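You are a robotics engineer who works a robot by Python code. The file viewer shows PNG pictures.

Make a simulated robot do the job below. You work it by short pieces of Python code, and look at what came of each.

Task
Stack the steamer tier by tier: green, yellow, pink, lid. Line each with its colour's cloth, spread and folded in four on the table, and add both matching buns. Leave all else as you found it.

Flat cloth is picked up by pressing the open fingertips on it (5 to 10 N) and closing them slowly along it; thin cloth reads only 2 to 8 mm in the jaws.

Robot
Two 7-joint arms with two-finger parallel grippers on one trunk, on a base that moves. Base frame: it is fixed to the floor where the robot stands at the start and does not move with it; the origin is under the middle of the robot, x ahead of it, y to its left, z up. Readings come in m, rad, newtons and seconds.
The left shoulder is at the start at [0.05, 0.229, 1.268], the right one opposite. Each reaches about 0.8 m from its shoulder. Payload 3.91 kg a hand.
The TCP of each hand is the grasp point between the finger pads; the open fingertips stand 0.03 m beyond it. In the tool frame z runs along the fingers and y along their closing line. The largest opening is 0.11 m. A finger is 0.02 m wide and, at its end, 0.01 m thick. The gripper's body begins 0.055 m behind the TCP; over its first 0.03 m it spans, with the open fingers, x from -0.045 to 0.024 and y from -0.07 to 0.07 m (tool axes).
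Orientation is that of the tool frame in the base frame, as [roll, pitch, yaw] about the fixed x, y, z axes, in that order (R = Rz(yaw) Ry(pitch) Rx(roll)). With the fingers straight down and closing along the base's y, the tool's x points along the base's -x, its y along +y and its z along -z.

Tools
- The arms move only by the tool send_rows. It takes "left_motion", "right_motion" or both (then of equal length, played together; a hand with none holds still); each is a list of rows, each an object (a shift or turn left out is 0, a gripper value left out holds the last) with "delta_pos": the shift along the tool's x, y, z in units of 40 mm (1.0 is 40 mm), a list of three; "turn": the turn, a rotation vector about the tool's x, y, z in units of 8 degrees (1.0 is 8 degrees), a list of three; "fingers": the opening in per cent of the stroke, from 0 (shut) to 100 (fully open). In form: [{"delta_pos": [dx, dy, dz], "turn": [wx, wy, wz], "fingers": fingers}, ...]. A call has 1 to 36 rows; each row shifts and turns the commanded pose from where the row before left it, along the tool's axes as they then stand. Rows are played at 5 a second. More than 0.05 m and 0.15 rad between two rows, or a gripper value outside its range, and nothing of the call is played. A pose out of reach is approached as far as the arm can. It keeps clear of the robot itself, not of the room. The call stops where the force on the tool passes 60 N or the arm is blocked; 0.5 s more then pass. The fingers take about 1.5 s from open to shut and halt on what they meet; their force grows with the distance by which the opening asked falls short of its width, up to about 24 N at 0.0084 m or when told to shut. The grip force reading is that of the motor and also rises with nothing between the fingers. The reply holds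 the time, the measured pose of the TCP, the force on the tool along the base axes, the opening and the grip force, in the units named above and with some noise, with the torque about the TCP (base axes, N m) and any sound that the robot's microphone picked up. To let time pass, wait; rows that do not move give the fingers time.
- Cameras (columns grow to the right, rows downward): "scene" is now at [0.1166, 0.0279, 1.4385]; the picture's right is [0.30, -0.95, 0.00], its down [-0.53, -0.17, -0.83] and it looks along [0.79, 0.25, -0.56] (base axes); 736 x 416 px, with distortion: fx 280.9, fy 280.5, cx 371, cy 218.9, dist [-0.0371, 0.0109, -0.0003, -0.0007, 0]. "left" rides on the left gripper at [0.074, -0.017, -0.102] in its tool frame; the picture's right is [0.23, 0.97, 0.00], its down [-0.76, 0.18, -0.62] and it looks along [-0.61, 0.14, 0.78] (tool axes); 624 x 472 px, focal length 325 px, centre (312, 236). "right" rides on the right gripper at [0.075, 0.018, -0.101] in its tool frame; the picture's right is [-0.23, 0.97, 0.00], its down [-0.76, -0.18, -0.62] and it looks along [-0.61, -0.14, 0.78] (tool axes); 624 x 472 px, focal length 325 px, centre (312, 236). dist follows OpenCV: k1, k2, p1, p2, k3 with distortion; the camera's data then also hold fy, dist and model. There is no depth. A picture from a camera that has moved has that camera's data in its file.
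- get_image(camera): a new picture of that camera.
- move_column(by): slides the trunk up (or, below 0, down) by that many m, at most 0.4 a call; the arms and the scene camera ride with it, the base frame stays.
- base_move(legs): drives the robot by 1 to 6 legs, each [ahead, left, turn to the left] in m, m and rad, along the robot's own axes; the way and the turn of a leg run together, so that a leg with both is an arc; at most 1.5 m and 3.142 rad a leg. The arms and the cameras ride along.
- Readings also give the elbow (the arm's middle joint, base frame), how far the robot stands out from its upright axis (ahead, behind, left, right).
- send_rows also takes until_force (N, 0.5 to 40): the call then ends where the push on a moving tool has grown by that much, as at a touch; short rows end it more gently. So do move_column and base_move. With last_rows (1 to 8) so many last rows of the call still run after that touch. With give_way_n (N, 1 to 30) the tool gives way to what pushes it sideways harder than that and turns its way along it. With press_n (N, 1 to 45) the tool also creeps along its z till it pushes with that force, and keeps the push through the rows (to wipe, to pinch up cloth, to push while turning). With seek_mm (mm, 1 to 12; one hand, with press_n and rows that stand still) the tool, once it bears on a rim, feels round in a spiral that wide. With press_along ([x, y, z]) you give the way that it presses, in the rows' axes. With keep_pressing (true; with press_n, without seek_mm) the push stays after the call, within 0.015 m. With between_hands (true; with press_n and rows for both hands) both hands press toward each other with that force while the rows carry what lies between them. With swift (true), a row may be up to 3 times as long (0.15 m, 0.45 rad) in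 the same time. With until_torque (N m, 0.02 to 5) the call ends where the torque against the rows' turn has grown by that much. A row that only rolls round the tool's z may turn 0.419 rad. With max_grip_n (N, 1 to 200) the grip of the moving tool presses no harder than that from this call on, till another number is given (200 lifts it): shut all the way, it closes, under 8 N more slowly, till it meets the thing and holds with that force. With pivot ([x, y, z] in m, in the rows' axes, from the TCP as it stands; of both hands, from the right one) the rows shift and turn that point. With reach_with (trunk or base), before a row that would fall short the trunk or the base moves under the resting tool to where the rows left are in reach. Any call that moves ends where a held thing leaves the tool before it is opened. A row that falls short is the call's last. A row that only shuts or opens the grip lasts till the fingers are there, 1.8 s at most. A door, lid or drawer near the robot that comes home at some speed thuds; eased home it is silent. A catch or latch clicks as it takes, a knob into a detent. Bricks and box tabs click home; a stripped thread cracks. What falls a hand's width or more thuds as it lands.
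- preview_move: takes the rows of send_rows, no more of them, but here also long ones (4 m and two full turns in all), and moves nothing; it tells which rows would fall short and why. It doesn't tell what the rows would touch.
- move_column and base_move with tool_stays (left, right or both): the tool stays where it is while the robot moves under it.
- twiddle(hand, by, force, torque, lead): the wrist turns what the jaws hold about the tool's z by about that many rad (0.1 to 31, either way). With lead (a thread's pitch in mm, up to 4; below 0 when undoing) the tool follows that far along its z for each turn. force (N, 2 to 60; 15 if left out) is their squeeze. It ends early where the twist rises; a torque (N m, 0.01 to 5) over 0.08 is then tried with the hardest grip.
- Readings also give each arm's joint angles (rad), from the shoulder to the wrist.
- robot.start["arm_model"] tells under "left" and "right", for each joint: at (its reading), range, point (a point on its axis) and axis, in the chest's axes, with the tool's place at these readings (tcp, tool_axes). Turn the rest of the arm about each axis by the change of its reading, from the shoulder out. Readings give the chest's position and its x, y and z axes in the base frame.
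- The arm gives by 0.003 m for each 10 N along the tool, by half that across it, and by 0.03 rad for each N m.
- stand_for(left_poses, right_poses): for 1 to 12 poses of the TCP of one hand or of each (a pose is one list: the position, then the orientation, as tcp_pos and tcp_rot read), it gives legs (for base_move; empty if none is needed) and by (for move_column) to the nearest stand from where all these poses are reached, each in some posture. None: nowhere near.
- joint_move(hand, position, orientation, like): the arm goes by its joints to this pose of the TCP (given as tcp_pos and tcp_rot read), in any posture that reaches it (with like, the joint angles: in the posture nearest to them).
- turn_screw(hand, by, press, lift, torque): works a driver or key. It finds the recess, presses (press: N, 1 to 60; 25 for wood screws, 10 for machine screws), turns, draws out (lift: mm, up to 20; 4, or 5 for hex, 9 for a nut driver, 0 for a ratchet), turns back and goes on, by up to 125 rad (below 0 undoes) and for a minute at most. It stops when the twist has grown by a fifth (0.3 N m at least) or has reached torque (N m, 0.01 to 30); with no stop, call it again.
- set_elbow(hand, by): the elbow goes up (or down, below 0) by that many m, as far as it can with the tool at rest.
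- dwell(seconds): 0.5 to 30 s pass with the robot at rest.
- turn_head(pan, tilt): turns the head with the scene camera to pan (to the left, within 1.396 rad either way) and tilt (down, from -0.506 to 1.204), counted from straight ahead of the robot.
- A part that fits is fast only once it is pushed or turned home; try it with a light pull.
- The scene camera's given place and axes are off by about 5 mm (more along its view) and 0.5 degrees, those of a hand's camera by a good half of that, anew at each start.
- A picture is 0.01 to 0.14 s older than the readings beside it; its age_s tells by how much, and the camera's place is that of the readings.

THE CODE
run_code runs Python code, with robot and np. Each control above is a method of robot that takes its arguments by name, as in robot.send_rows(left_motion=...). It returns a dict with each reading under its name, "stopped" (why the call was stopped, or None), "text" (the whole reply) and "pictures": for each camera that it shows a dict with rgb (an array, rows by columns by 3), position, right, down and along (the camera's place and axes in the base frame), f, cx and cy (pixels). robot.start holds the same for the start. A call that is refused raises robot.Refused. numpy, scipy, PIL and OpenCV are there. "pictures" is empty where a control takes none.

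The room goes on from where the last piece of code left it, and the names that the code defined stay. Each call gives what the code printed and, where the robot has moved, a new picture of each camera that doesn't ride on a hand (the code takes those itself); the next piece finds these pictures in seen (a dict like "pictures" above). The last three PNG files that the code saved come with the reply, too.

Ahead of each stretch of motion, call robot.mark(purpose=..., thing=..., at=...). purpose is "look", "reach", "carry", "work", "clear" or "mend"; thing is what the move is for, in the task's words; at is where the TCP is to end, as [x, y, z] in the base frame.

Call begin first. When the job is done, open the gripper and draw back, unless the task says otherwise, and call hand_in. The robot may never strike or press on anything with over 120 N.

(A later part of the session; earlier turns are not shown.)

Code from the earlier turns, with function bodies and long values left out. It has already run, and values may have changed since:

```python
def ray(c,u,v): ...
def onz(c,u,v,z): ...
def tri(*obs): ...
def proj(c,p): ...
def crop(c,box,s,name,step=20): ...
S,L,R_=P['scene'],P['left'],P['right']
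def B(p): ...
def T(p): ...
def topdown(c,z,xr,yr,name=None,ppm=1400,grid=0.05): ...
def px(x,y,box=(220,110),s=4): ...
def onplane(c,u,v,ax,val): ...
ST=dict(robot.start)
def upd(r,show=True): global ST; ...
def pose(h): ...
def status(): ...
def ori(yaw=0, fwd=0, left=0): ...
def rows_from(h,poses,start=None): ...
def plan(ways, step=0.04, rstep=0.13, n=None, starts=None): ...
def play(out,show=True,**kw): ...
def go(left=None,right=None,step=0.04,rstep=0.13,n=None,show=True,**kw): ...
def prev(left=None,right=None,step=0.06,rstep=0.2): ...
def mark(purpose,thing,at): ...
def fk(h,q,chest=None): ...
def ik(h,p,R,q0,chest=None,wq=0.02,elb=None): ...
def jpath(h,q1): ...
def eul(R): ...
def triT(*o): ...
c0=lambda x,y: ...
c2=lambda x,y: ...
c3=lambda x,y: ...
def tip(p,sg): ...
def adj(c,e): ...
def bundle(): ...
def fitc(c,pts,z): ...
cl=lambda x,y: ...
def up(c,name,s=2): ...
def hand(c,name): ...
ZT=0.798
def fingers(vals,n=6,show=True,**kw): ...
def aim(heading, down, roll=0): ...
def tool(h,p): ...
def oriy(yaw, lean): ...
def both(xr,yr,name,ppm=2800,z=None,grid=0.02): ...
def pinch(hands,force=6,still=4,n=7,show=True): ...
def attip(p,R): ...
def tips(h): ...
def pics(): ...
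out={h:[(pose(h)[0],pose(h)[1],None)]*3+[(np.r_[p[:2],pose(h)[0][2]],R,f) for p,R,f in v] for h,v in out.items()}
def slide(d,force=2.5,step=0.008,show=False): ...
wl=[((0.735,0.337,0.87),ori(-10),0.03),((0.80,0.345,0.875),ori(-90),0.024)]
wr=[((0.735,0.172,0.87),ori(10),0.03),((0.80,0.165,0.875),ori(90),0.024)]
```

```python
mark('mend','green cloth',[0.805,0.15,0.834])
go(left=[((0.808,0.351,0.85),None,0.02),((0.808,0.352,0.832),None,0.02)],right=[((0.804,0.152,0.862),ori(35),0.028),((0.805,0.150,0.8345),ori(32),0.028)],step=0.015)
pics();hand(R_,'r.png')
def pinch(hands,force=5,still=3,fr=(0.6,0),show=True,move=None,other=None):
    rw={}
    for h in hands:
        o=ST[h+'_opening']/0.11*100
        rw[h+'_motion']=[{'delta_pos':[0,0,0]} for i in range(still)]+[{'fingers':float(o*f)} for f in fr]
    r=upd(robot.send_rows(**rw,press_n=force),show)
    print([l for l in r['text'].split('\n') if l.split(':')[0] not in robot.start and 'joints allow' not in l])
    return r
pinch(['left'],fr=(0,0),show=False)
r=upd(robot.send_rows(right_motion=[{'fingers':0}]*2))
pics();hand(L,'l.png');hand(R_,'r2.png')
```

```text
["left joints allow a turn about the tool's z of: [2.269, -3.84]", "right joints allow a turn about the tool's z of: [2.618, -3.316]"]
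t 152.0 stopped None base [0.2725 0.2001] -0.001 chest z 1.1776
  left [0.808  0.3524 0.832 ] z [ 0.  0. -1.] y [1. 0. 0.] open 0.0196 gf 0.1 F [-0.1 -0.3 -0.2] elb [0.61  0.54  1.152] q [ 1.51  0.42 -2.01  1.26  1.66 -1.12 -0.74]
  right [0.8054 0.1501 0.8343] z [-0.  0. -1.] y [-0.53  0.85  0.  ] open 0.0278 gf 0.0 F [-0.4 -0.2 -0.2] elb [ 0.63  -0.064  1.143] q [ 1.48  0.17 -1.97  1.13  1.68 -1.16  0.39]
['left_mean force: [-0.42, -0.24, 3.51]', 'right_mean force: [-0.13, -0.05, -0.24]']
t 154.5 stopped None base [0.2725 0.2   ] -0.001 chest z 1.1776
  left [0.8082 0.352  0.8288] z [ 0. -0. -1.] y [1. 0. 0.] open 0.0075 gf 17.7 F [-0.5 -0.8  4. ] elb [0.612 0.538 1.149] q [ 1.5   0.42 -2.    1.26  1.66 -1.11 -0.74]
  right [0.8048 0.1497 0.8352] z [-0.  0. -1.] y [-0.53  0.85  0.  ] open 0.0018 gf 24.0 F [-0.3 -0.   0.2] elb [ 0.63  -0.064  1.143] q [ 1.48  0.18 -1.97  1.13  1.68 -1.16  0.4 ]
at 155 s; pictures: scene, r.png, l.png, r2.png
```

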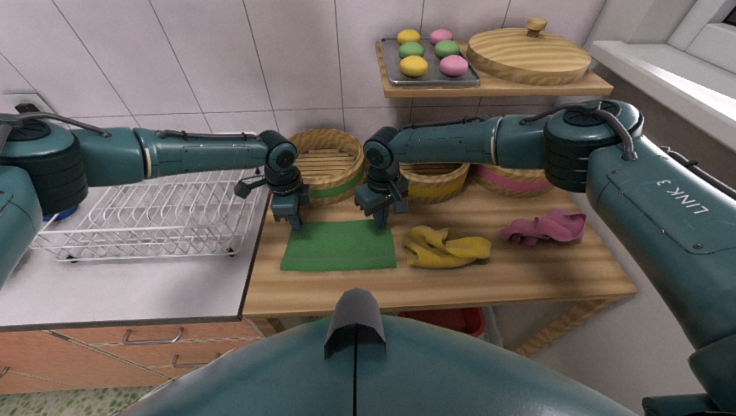

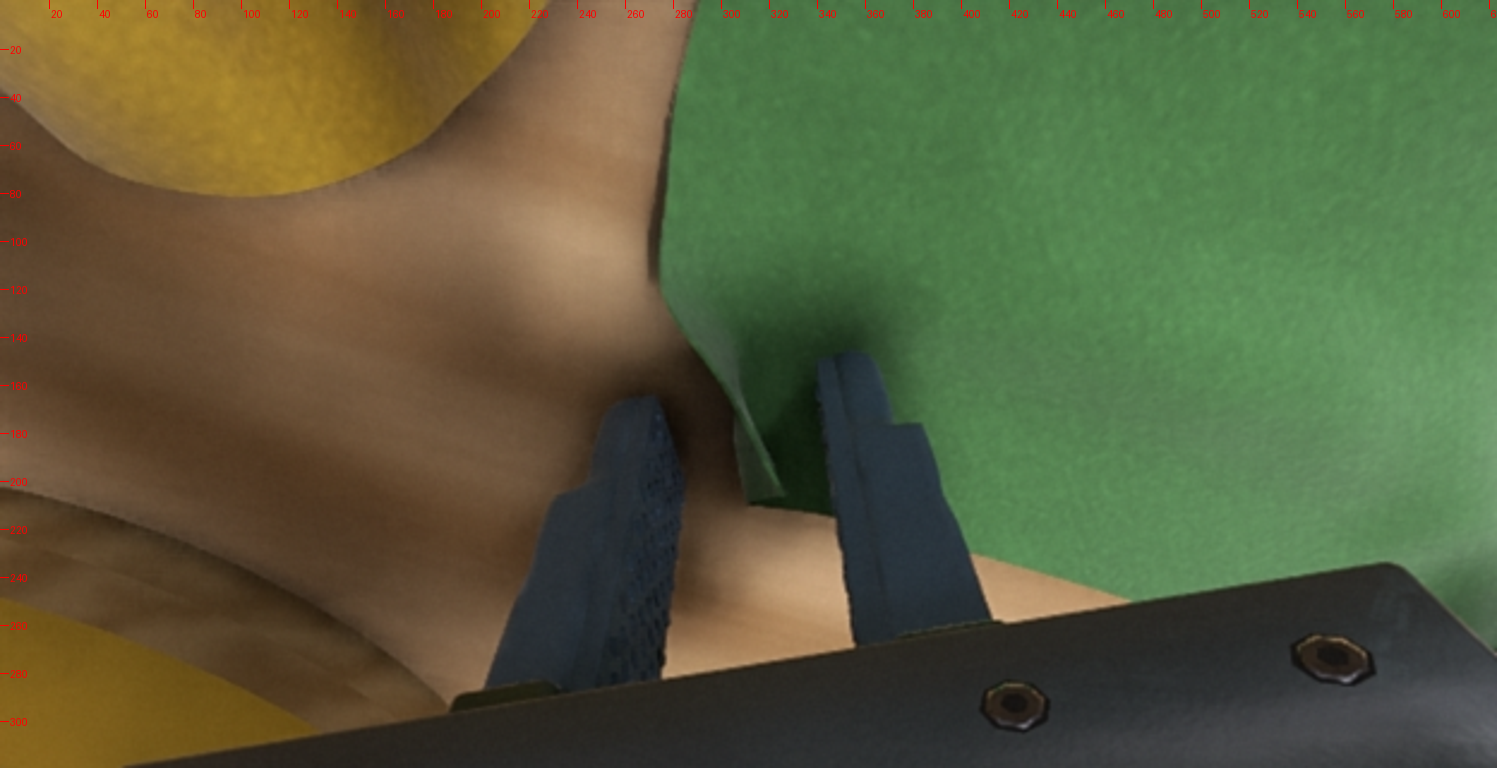

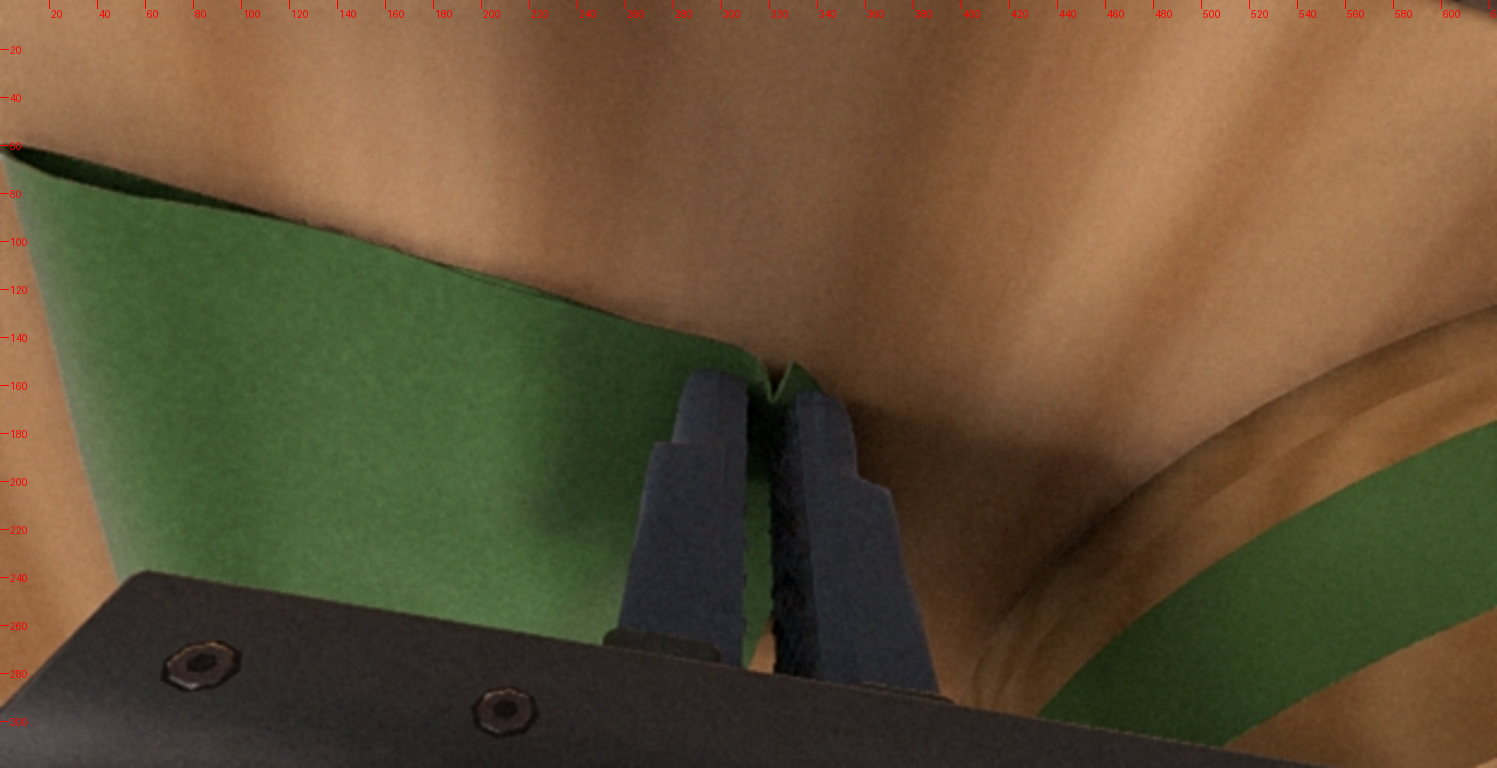

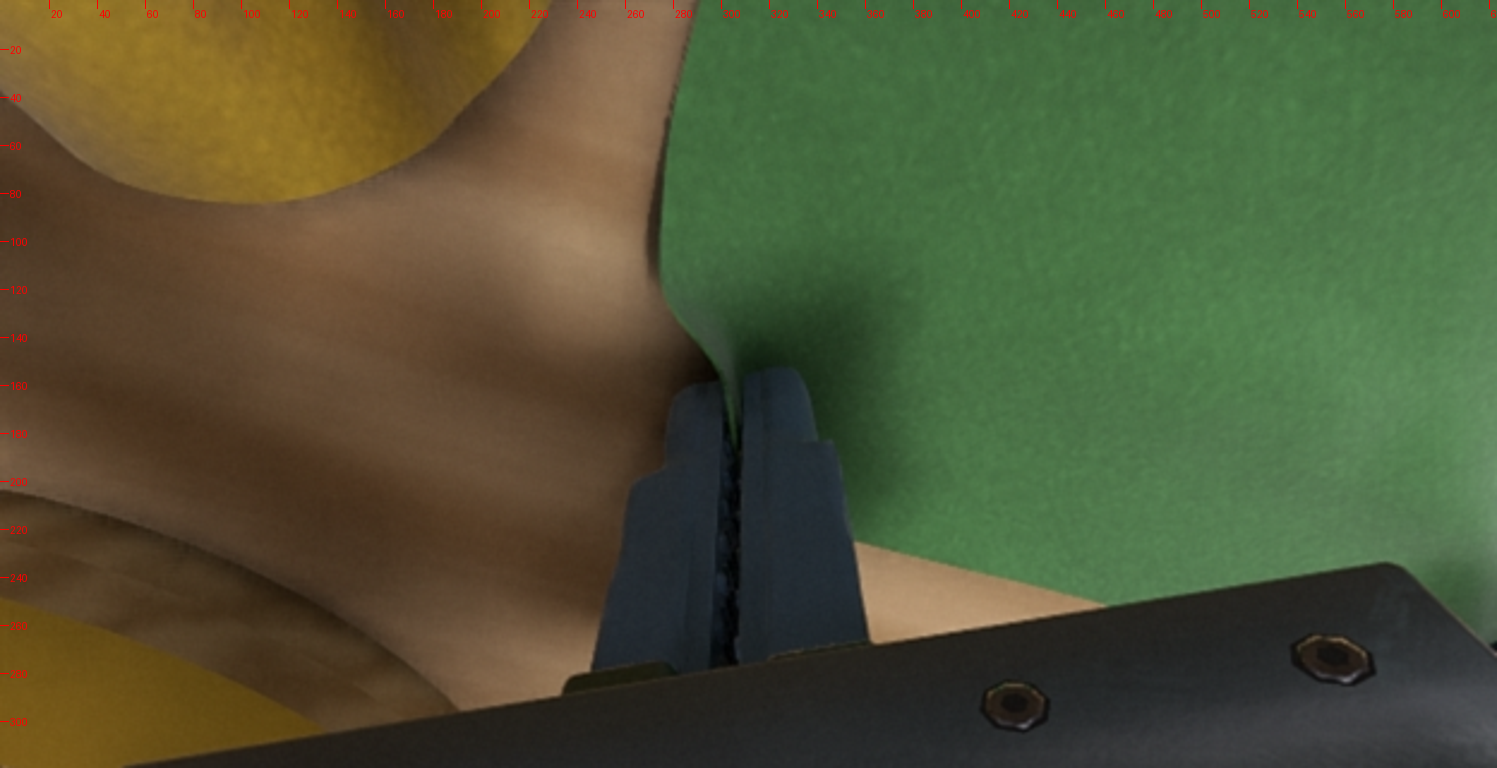

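```python
arc=[(0.80,0.825,0),(0.775,0.865,0),(0.70,0.905,0),(0.625,0.885,-5),(0.578,0.835,-10)]
yw=[40,50,65,70,70]
wl=[(attip((x+0.002,0.352,z),ori(-90,f)),ori(-90,f),0) for x,z,f in arc]
wr=[(attip((x-0.002,0.150,z+0.003),ori(y,f)),ori(y,f),0) for (x,z,f),y in zip(arc,yw)]
prev(left=wl,right=wr)
mark('mend','green cloth',wr[-1][0])
go(left=wl,right=wr,step=0.018)
pics();hand(L,'l.png');hand(R_,'r.png');topdown(S,ZT,(0.58,0.86),(0.08,0.46),'s.png',ppm=2800,grid=0.02)
```

```text
every row is in reach
["left joints allow a turn about the tool's z of: [2.793, -3.142]", "right joints allow a turn about the tool's z of: [2.618, -3.316]"]
t 158.6 stopped None base [0.2725 0.2   ] -0.001 chest z 1.1774
  left [0.5845 0.3522 0.8616] z [-0.17  0.   -0.99] y [ 0.99  0.   -0.17] open 0.0018 gf 3.6 F [-0.2 -0.7  0. ] elb [0.568 0.618 1.18 ] q [ 1.62  0.71 -2.1   2.13  1.52 -1.16 -0.18]
  right [0.582  0.1496 0.867 ] z [-0.17 -0.01 -0.99] y [-0.93  0.34  0.16] open 0.0018 gf 23.9 F [ 0.1  0.5 -0.4] elb [ 0.619 -0.122  1.179] q [ 1.61  0.36 -2.03  2.    1.6  -1.15  0.36]
at 159 s; pictures: scene, l.png, r.png, s.png
```

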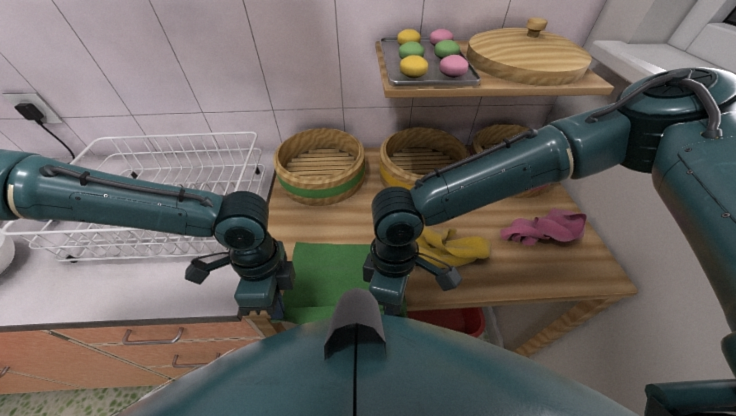

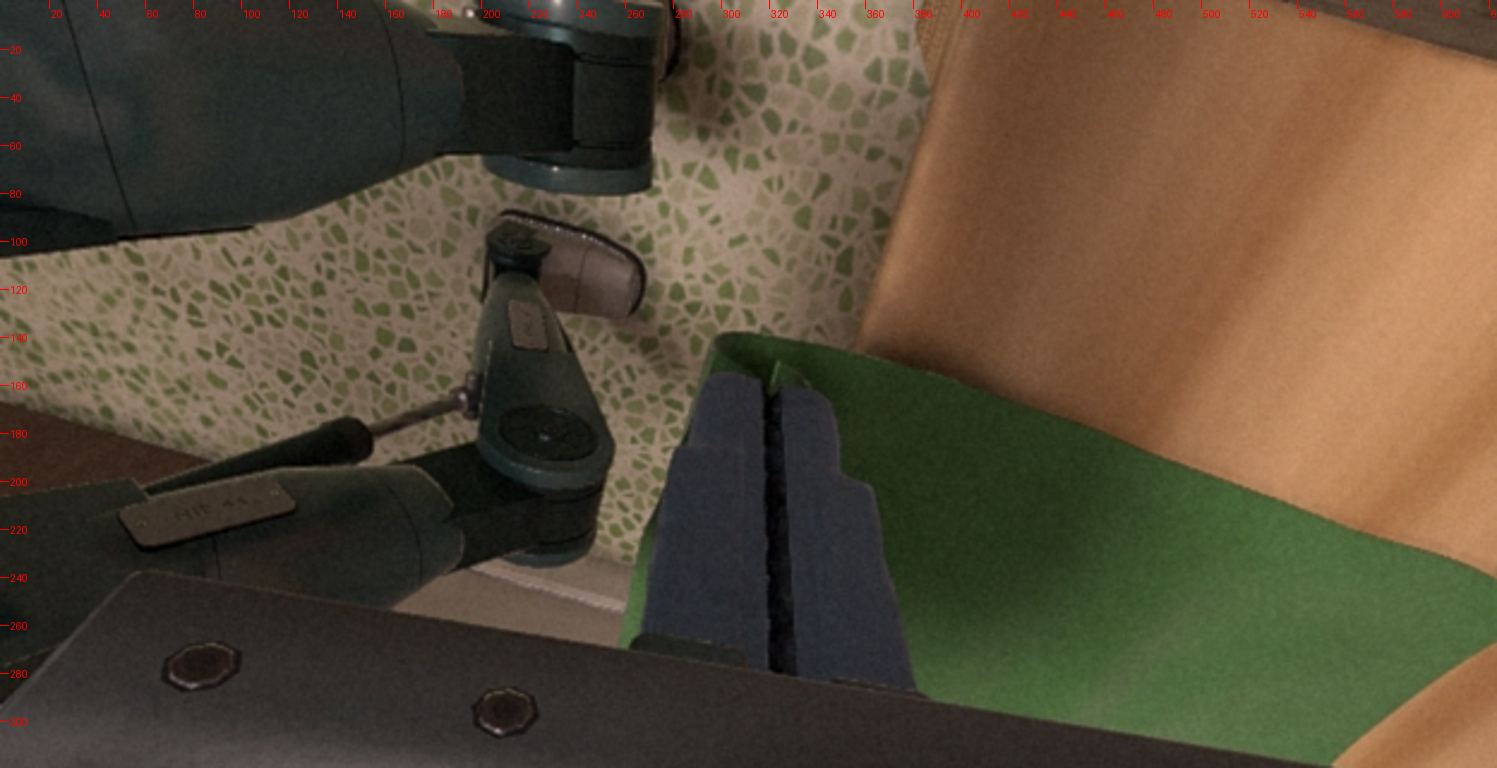

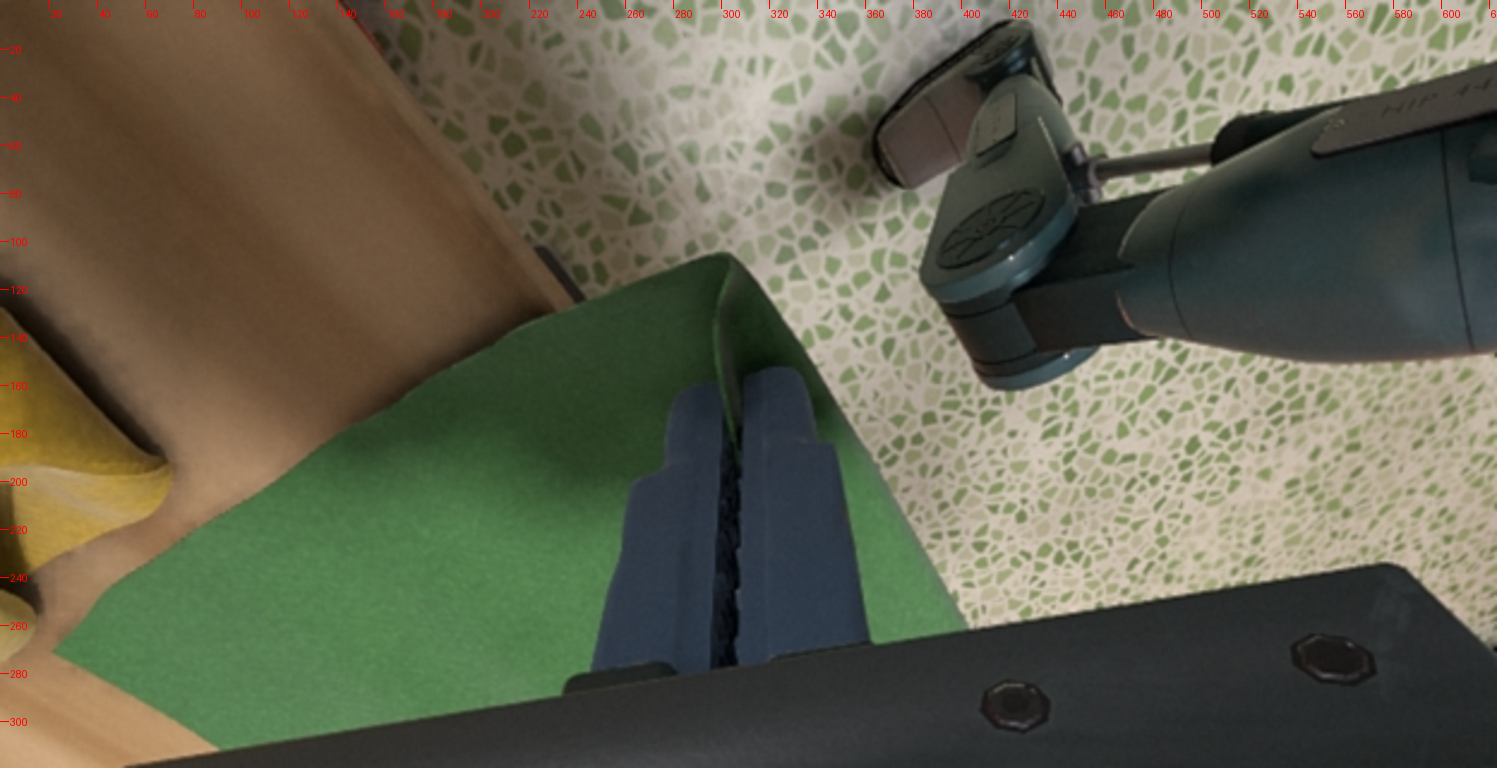

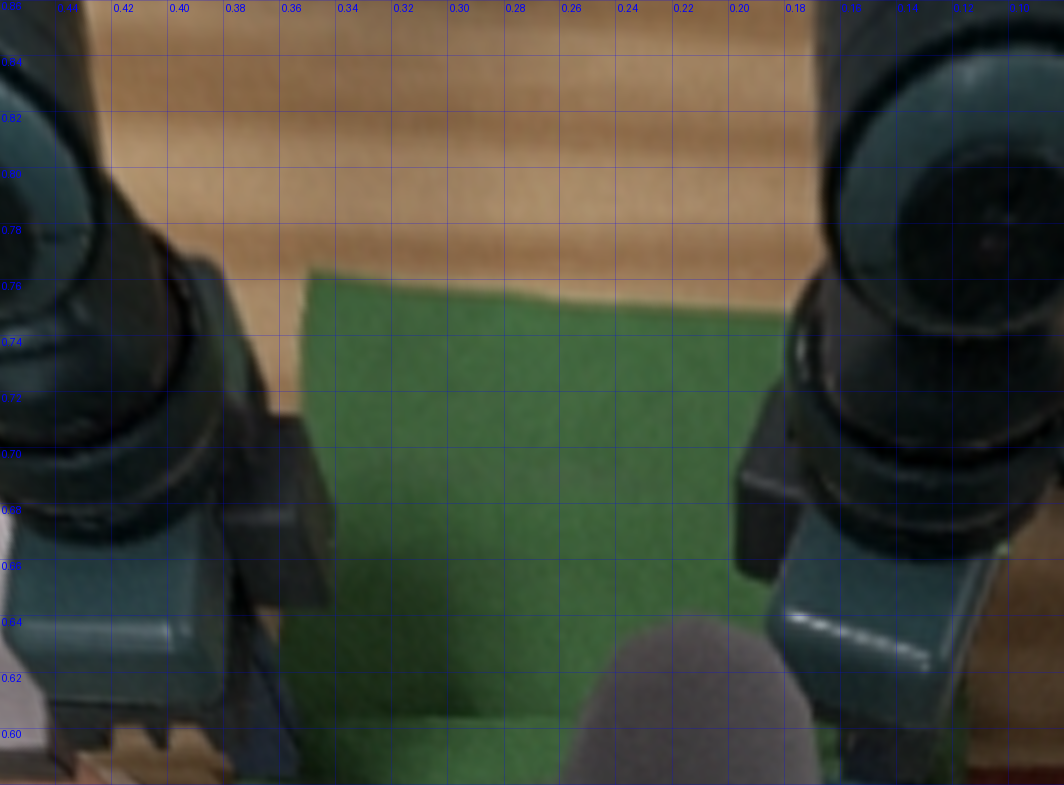

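```python
FR=T(onz(R_,22,271,ZT+.001));print(FR)
arc=[(0.62,0.845,-5,0),(0.68,0.845,-5,0.5),(0.712,0.828,-10,1)]
wl=[(attip((x+0.008*s,0.351-0.015*s,z),ori(-92,f)),ori(-92,f)) for x,z,f,s in arc]
wr=[(attip((x-0.008*s,0.151-0.013*s,z+0.003),ori(60,f)),ori(60,f)) for x,z,f,s in arc]
mark('work','green cloth',wr[-1][0])
go(left=wl,right=wr,step=0.014)
pics();hand(L,'l.png');hand(R_,'r.png');topdown(S,ZT,(0.58,0.86),(0.08,0.46),'s.png',ppm=2800,grid=0.02)
```

```text
[0.7523 0.1096 0.799 ]
["left joints allow a turn about the tool's z of: [2.269, -3.84]", "right joints allow a turn about the tool's z of: [2.967, -2.967]"]
t 161.6 stopped None base [0.2725 0.2   ] -0.001 chest z 1.1795
  left [0.7254 0.3356 0.8572] z [-0.18 -0.   -0.98] y [ 0.98 -0.04 -0.18] open 0.0018 gf 3.8 F [-0.3 -0.3 -0.4] elb [0.603 0.561 1.169] q [ 1.56  0.5  -2.    1.54  1.74 -1.24 -0.63]
  right [0.709  0.1379 0.8599] z [-0.18  0.01 -0.98] y [-0.85  0.5   0.16] open 0.0018 gf 23.9 F [-0.2 -0.4  0. ] elb [ 0.623 -0.112  1.167] q [ 1.56  0.33 -1.98  1.52  1.76 -1.22  0.08]
at 162 s; pictures: scene, l.png, r.png, s.png
```

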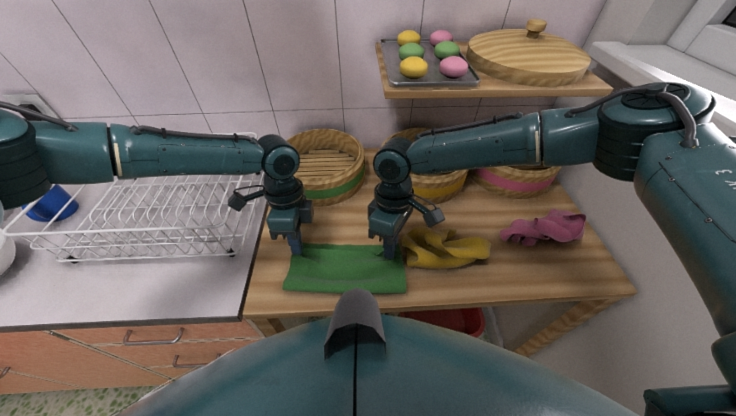

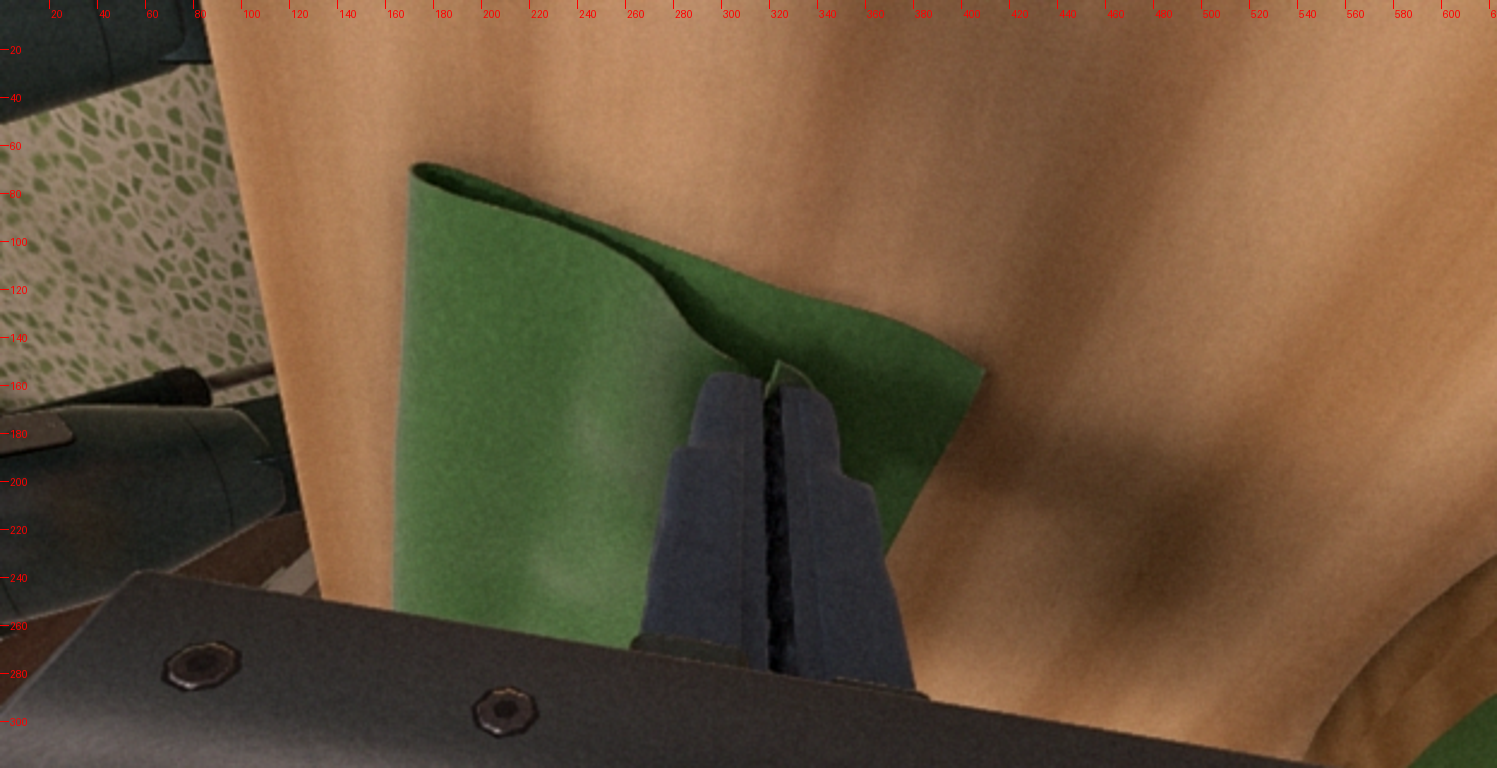

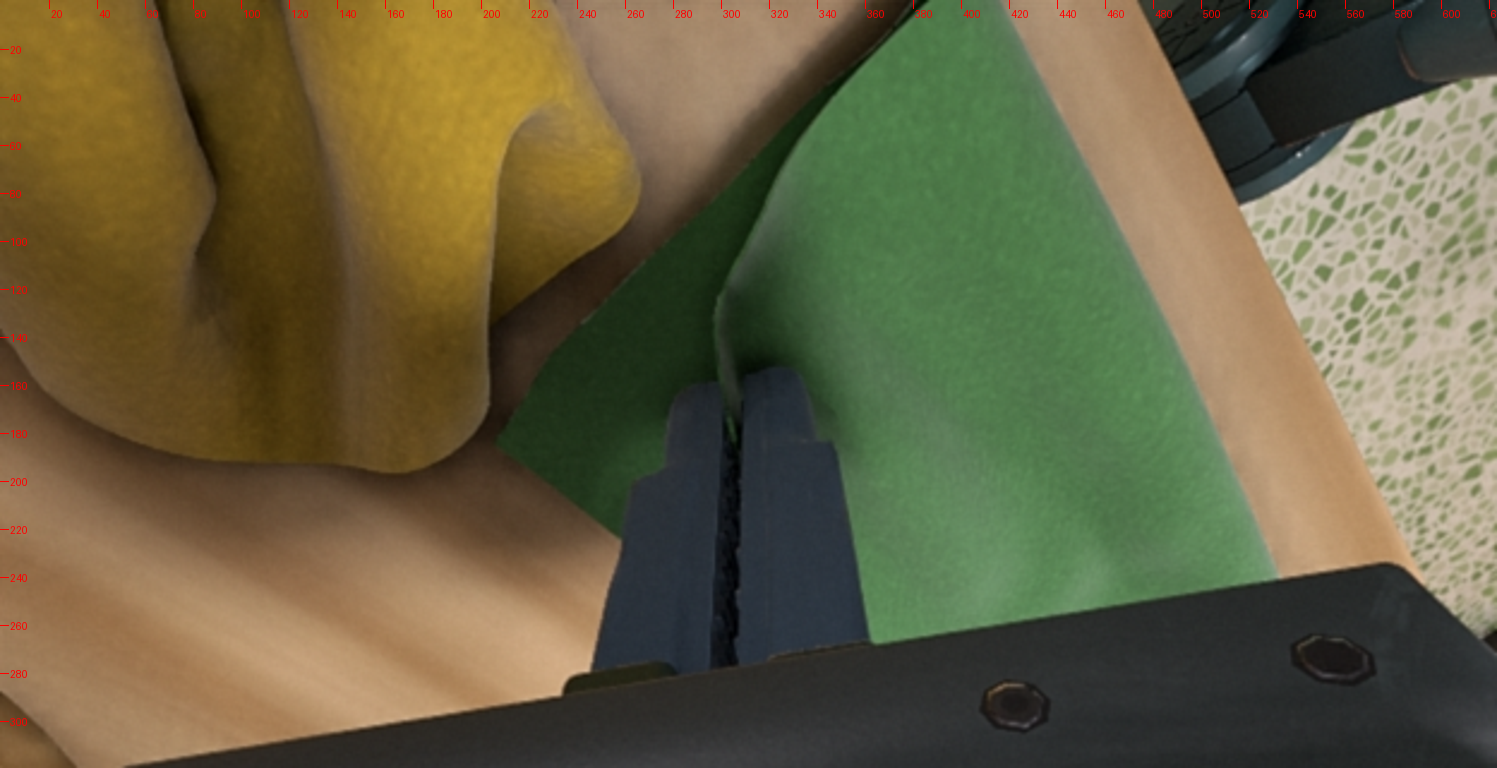

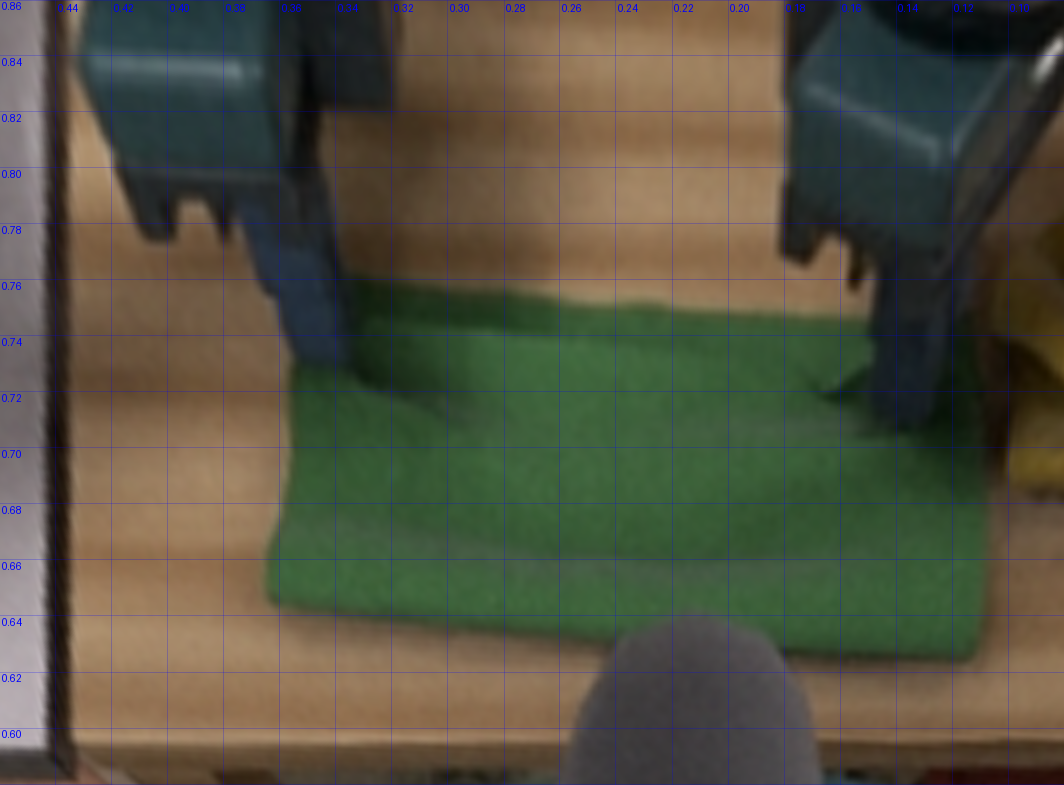

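```python
Rl,Rr=ori(-92,-12),ori(55,-12)
go(left=[(attip((0.736,0.338,0.811),Rl),Rl)],right=[(attip((0.727,0.136,0.812),Rr),Rr)],step=0.008,show=False)
mark('clear','green cloth',[0.70,0.14,0.91])
r=upd(robot.send_rows(left_motion=[{'fingers':16}],right_motion=[{'fingers':16}]),False)
wl=[(attip((0.768,0.338,0.811),ori(-92,-3)),ori(-92,-3)),((0.765,0.345,0.885),ori(-70,0),0.03),((0.70,0.35,0.91),ori(0,0),0.03)]
wr=[(attip((0.756,0.122,0.811),ori(55,-3)),ori(55,-3)),((0.755,0.125,0.885),ori(45,0),0.03),((0.69,0.125,0.91),ori(0,0),0.03)]
go(left=wl,right=wr,step=0.018)
pics();hand(L,'l.png');hand(R_,'r.png');topdown(S,ZT,(0.58,0.86),(0.08,0.46),'s.png',ppm=2800,grid=0.02)
```

```text
["left joints allow a turn about the tool's z of: [2.269, -3.84]", "right joints allow a turn about the tool's z of: [3.142, -2.967]"]
["left joints allow a turn about the tool's z of: [4.189, -1.745]", "right joints allow a turn about the tool's z of: [1.745, -4.363]"]
t 167.2 stopped None base [0.2725 0.2   ] -0.001 chest z 1.1777
  left [0.6995 0.3501 0.9097] z [ 0. -0. -1.] y [-0.  1. -0.] open 0.0298 gf 0.1 F [ 0.2 -0.2 -0.4] elb [0.578 0.599 1.219] q [ 1.77  0.63 -2.07  1.87  1.61 -1.16  1.19]
  right [0.6901 0.124  0.9101] z [ 0.  0. -1.] y [-0.  1.  0.] open 0.0298 gf 0.0 F [ 0.1 -0.3 -0.5] elb [ 0.61  -0.141  1.218] q [ 1.74  0.43 -2.02  1.83  1.63 -1.16  1.35]
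at 167 s; pictures: scene, l.png, r.png, s.png
```

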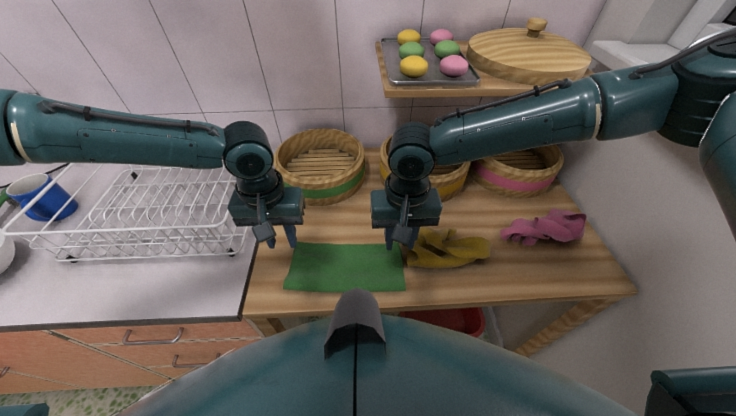

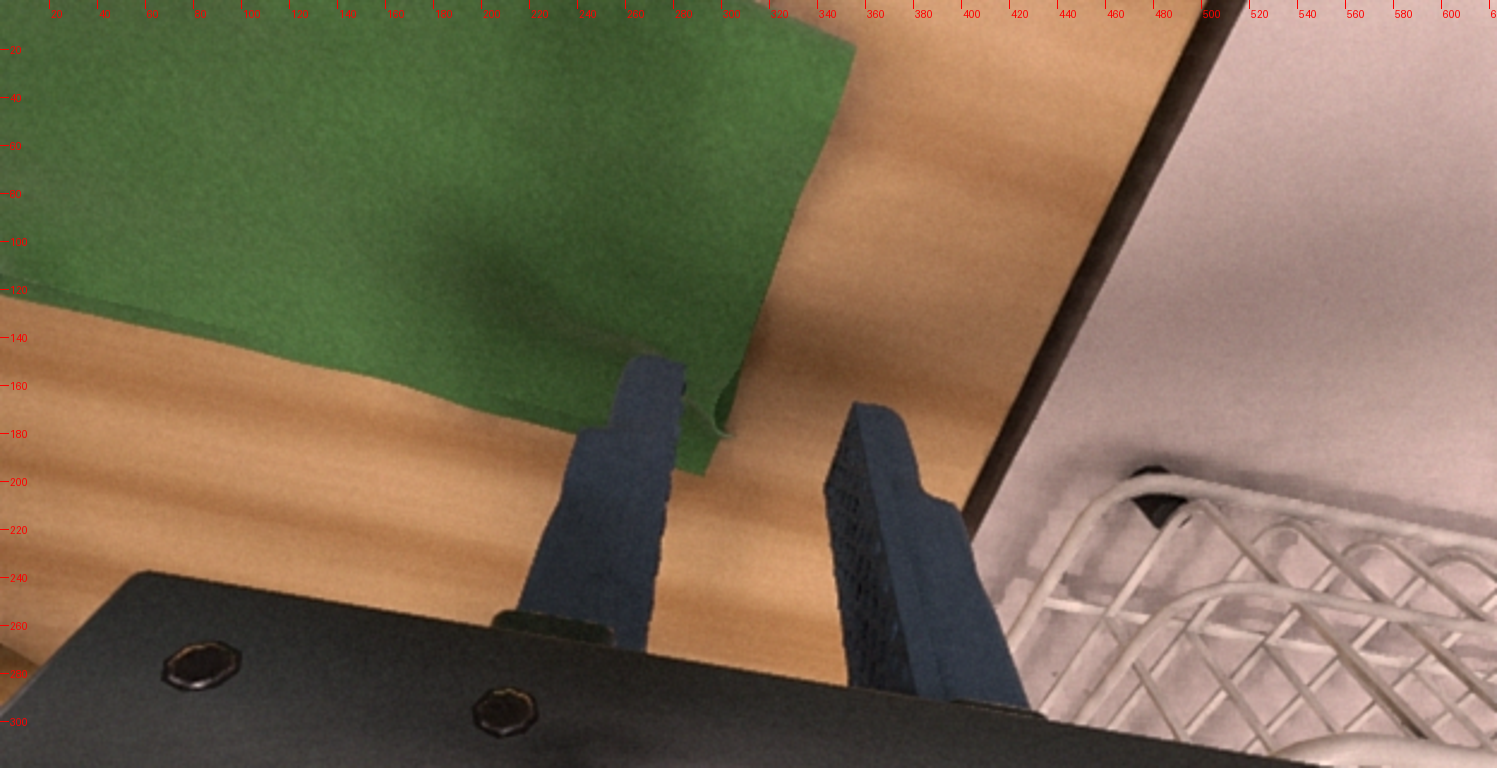

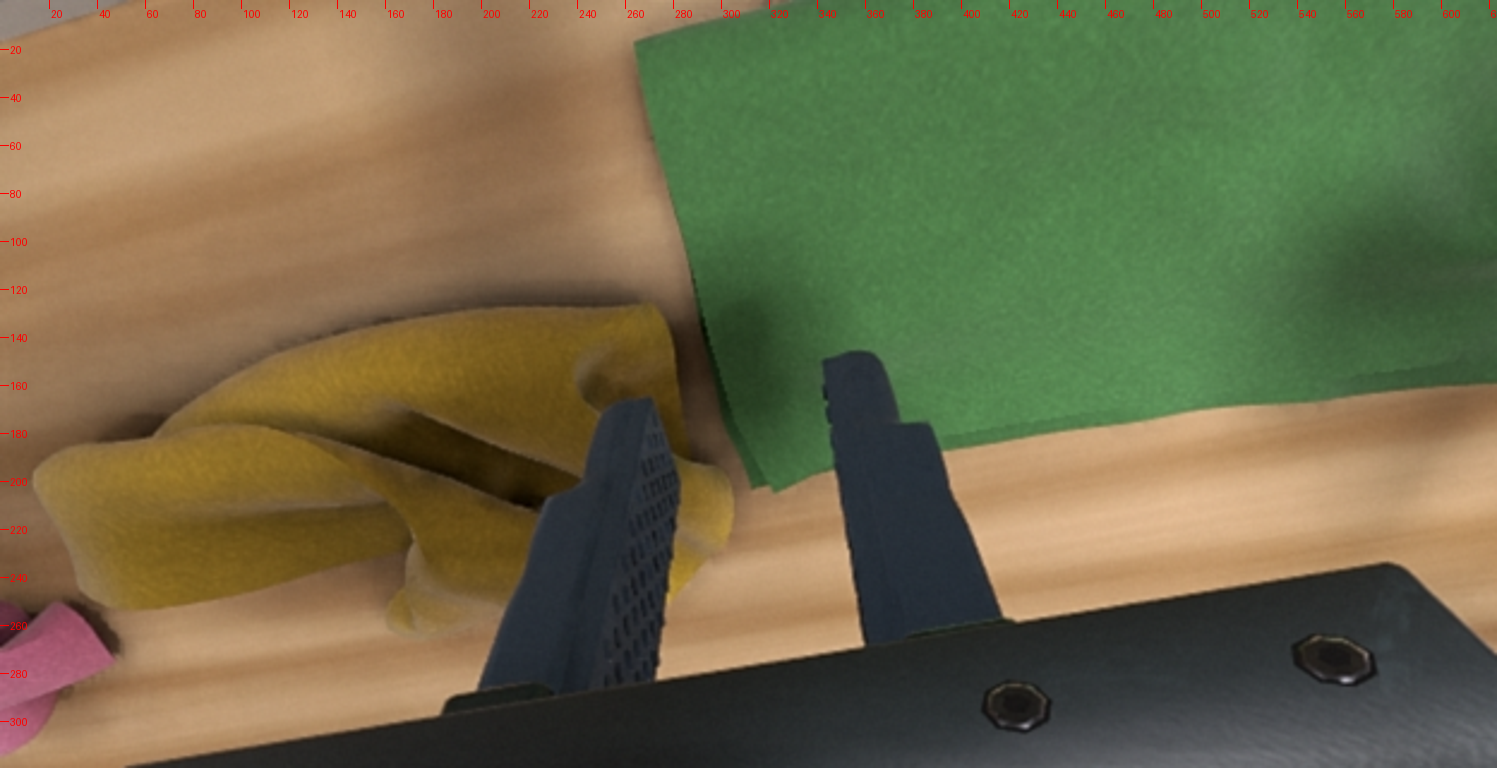

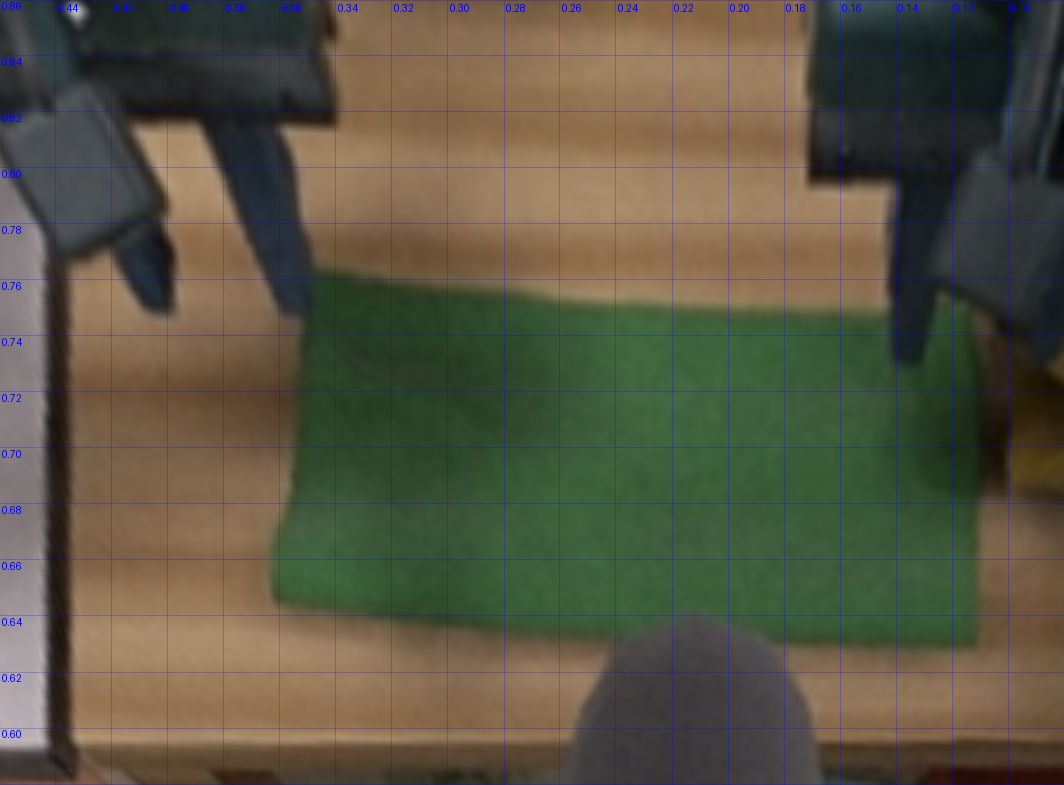

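```python
mark('reach','green cloth',[0.702,0.333,0.832])
go(left=[((0.702,0.334,0.87),ori(-4),0.034),((0.702,0.333,0.835),ori(-4),0.034)],right=[((0.69,0.06,0.93),None),((0.69,-0.04,0.97),ori(0),0.06)],step=0.03,show=False)
mark('work','green cloth',[0.702,0.333,0.832])
pinch(['left'],force=6,still=2,fr=(0.5,0,0))
pics();hand(L,'l.png')
```

```text
["left joints allow a turn about the tool's z of: [4.014, -1.745]", "right joints allow a turn about the tool's z of: [2.094, -3.84]"]
t 175.6 stopped None base [0.2725 0.2   ] -0.001 chest z 1.1817
  left [0.7025 0.3325 0.8297] z [ 0.  0. -1.] y [0.07 1.   0.  ] open 0.002 gf 10.1 F [-1.1  0.9  6.4] elb [0.599 0.569 1.174] q [ 1.58  0.52 -2.12  1.74  1.48 -1.04  1.16]
  right [ 0.6889 -0.0399  0.9705] z [ 0.  0. -1.] y [0. 1. 0.] open 0.0598 gf 0.1 F [-0.2 -0.3 -0.4] elb [ 0.512 -0.27   1.239] q [ 1.92  0.94 -2.07  1.99  1.68 -1.29  0.98]
['left_mean force: [-0.94, 0.4, 5.48]', 'right_mean force: [-0.03, -0.2, -0.31]']
at 176 s; pictures: scene, l.png
```

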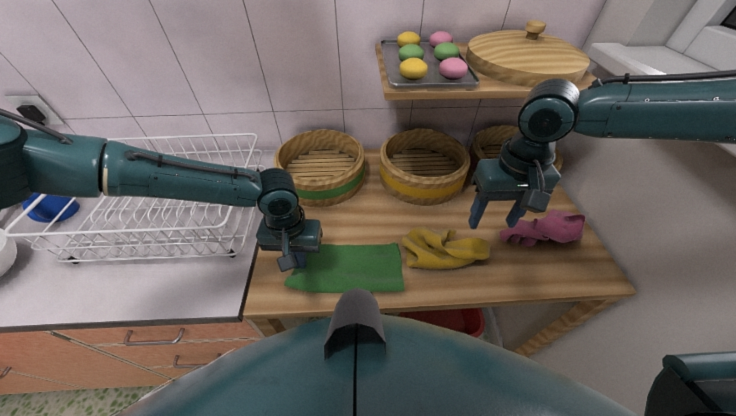

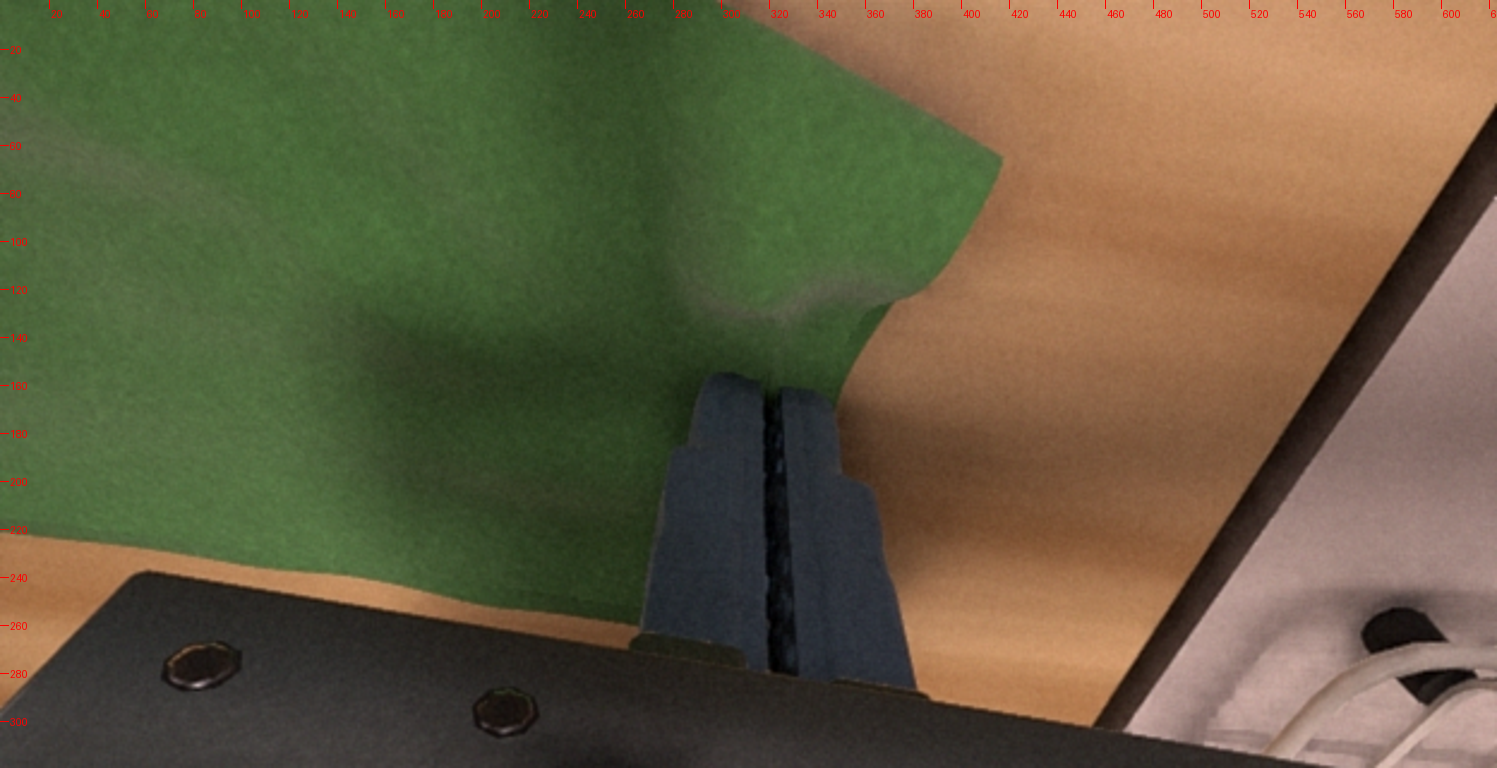

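```python
mark('work','green cloth',[0.69,0.14,0.845])
go(left=[((0.702,0.33,0.85),None,0),((0.701,0.305,0.885),ori(-4,0,10),0)],step=0.012)
pics();hand(L,'l.png');crop(S,(240,200,420,310),7,'s.png',10);hand(R_,'r.png')
```

```text
["left joints allow a turn about the tool's z of: [4.189, -1.745]"]
t 177.4 stopped None base [0.2725 0.2   ] -0.001 chest z 1.1817
  left [0.701  0.3052 0.8832] z [-0.    0.17 -0.98] y [0.07 0.98 0.17] open 0.0019 gf 8.8 F [ 0.1 -0.3 -0.2] elb [0.616 0.527 1.205] q [ 1.68  0.38 -2.07  1.74  1.56 -1.27  1.27]
  right [ 0.6893 -0.0399  0.9703] z [ 0.  0. -1.] y [0. 1. 0.] open 0.0598 gf 0.0 F [ 0.1 -0.2 -0.4] elb [ 0.512 -0.27   1.239] q [ 1.92  0.94 -2.07  1.99  1.68 -1.3   0.98]
at 177 s; pictures: scene, l.png, s.png, r.png
```

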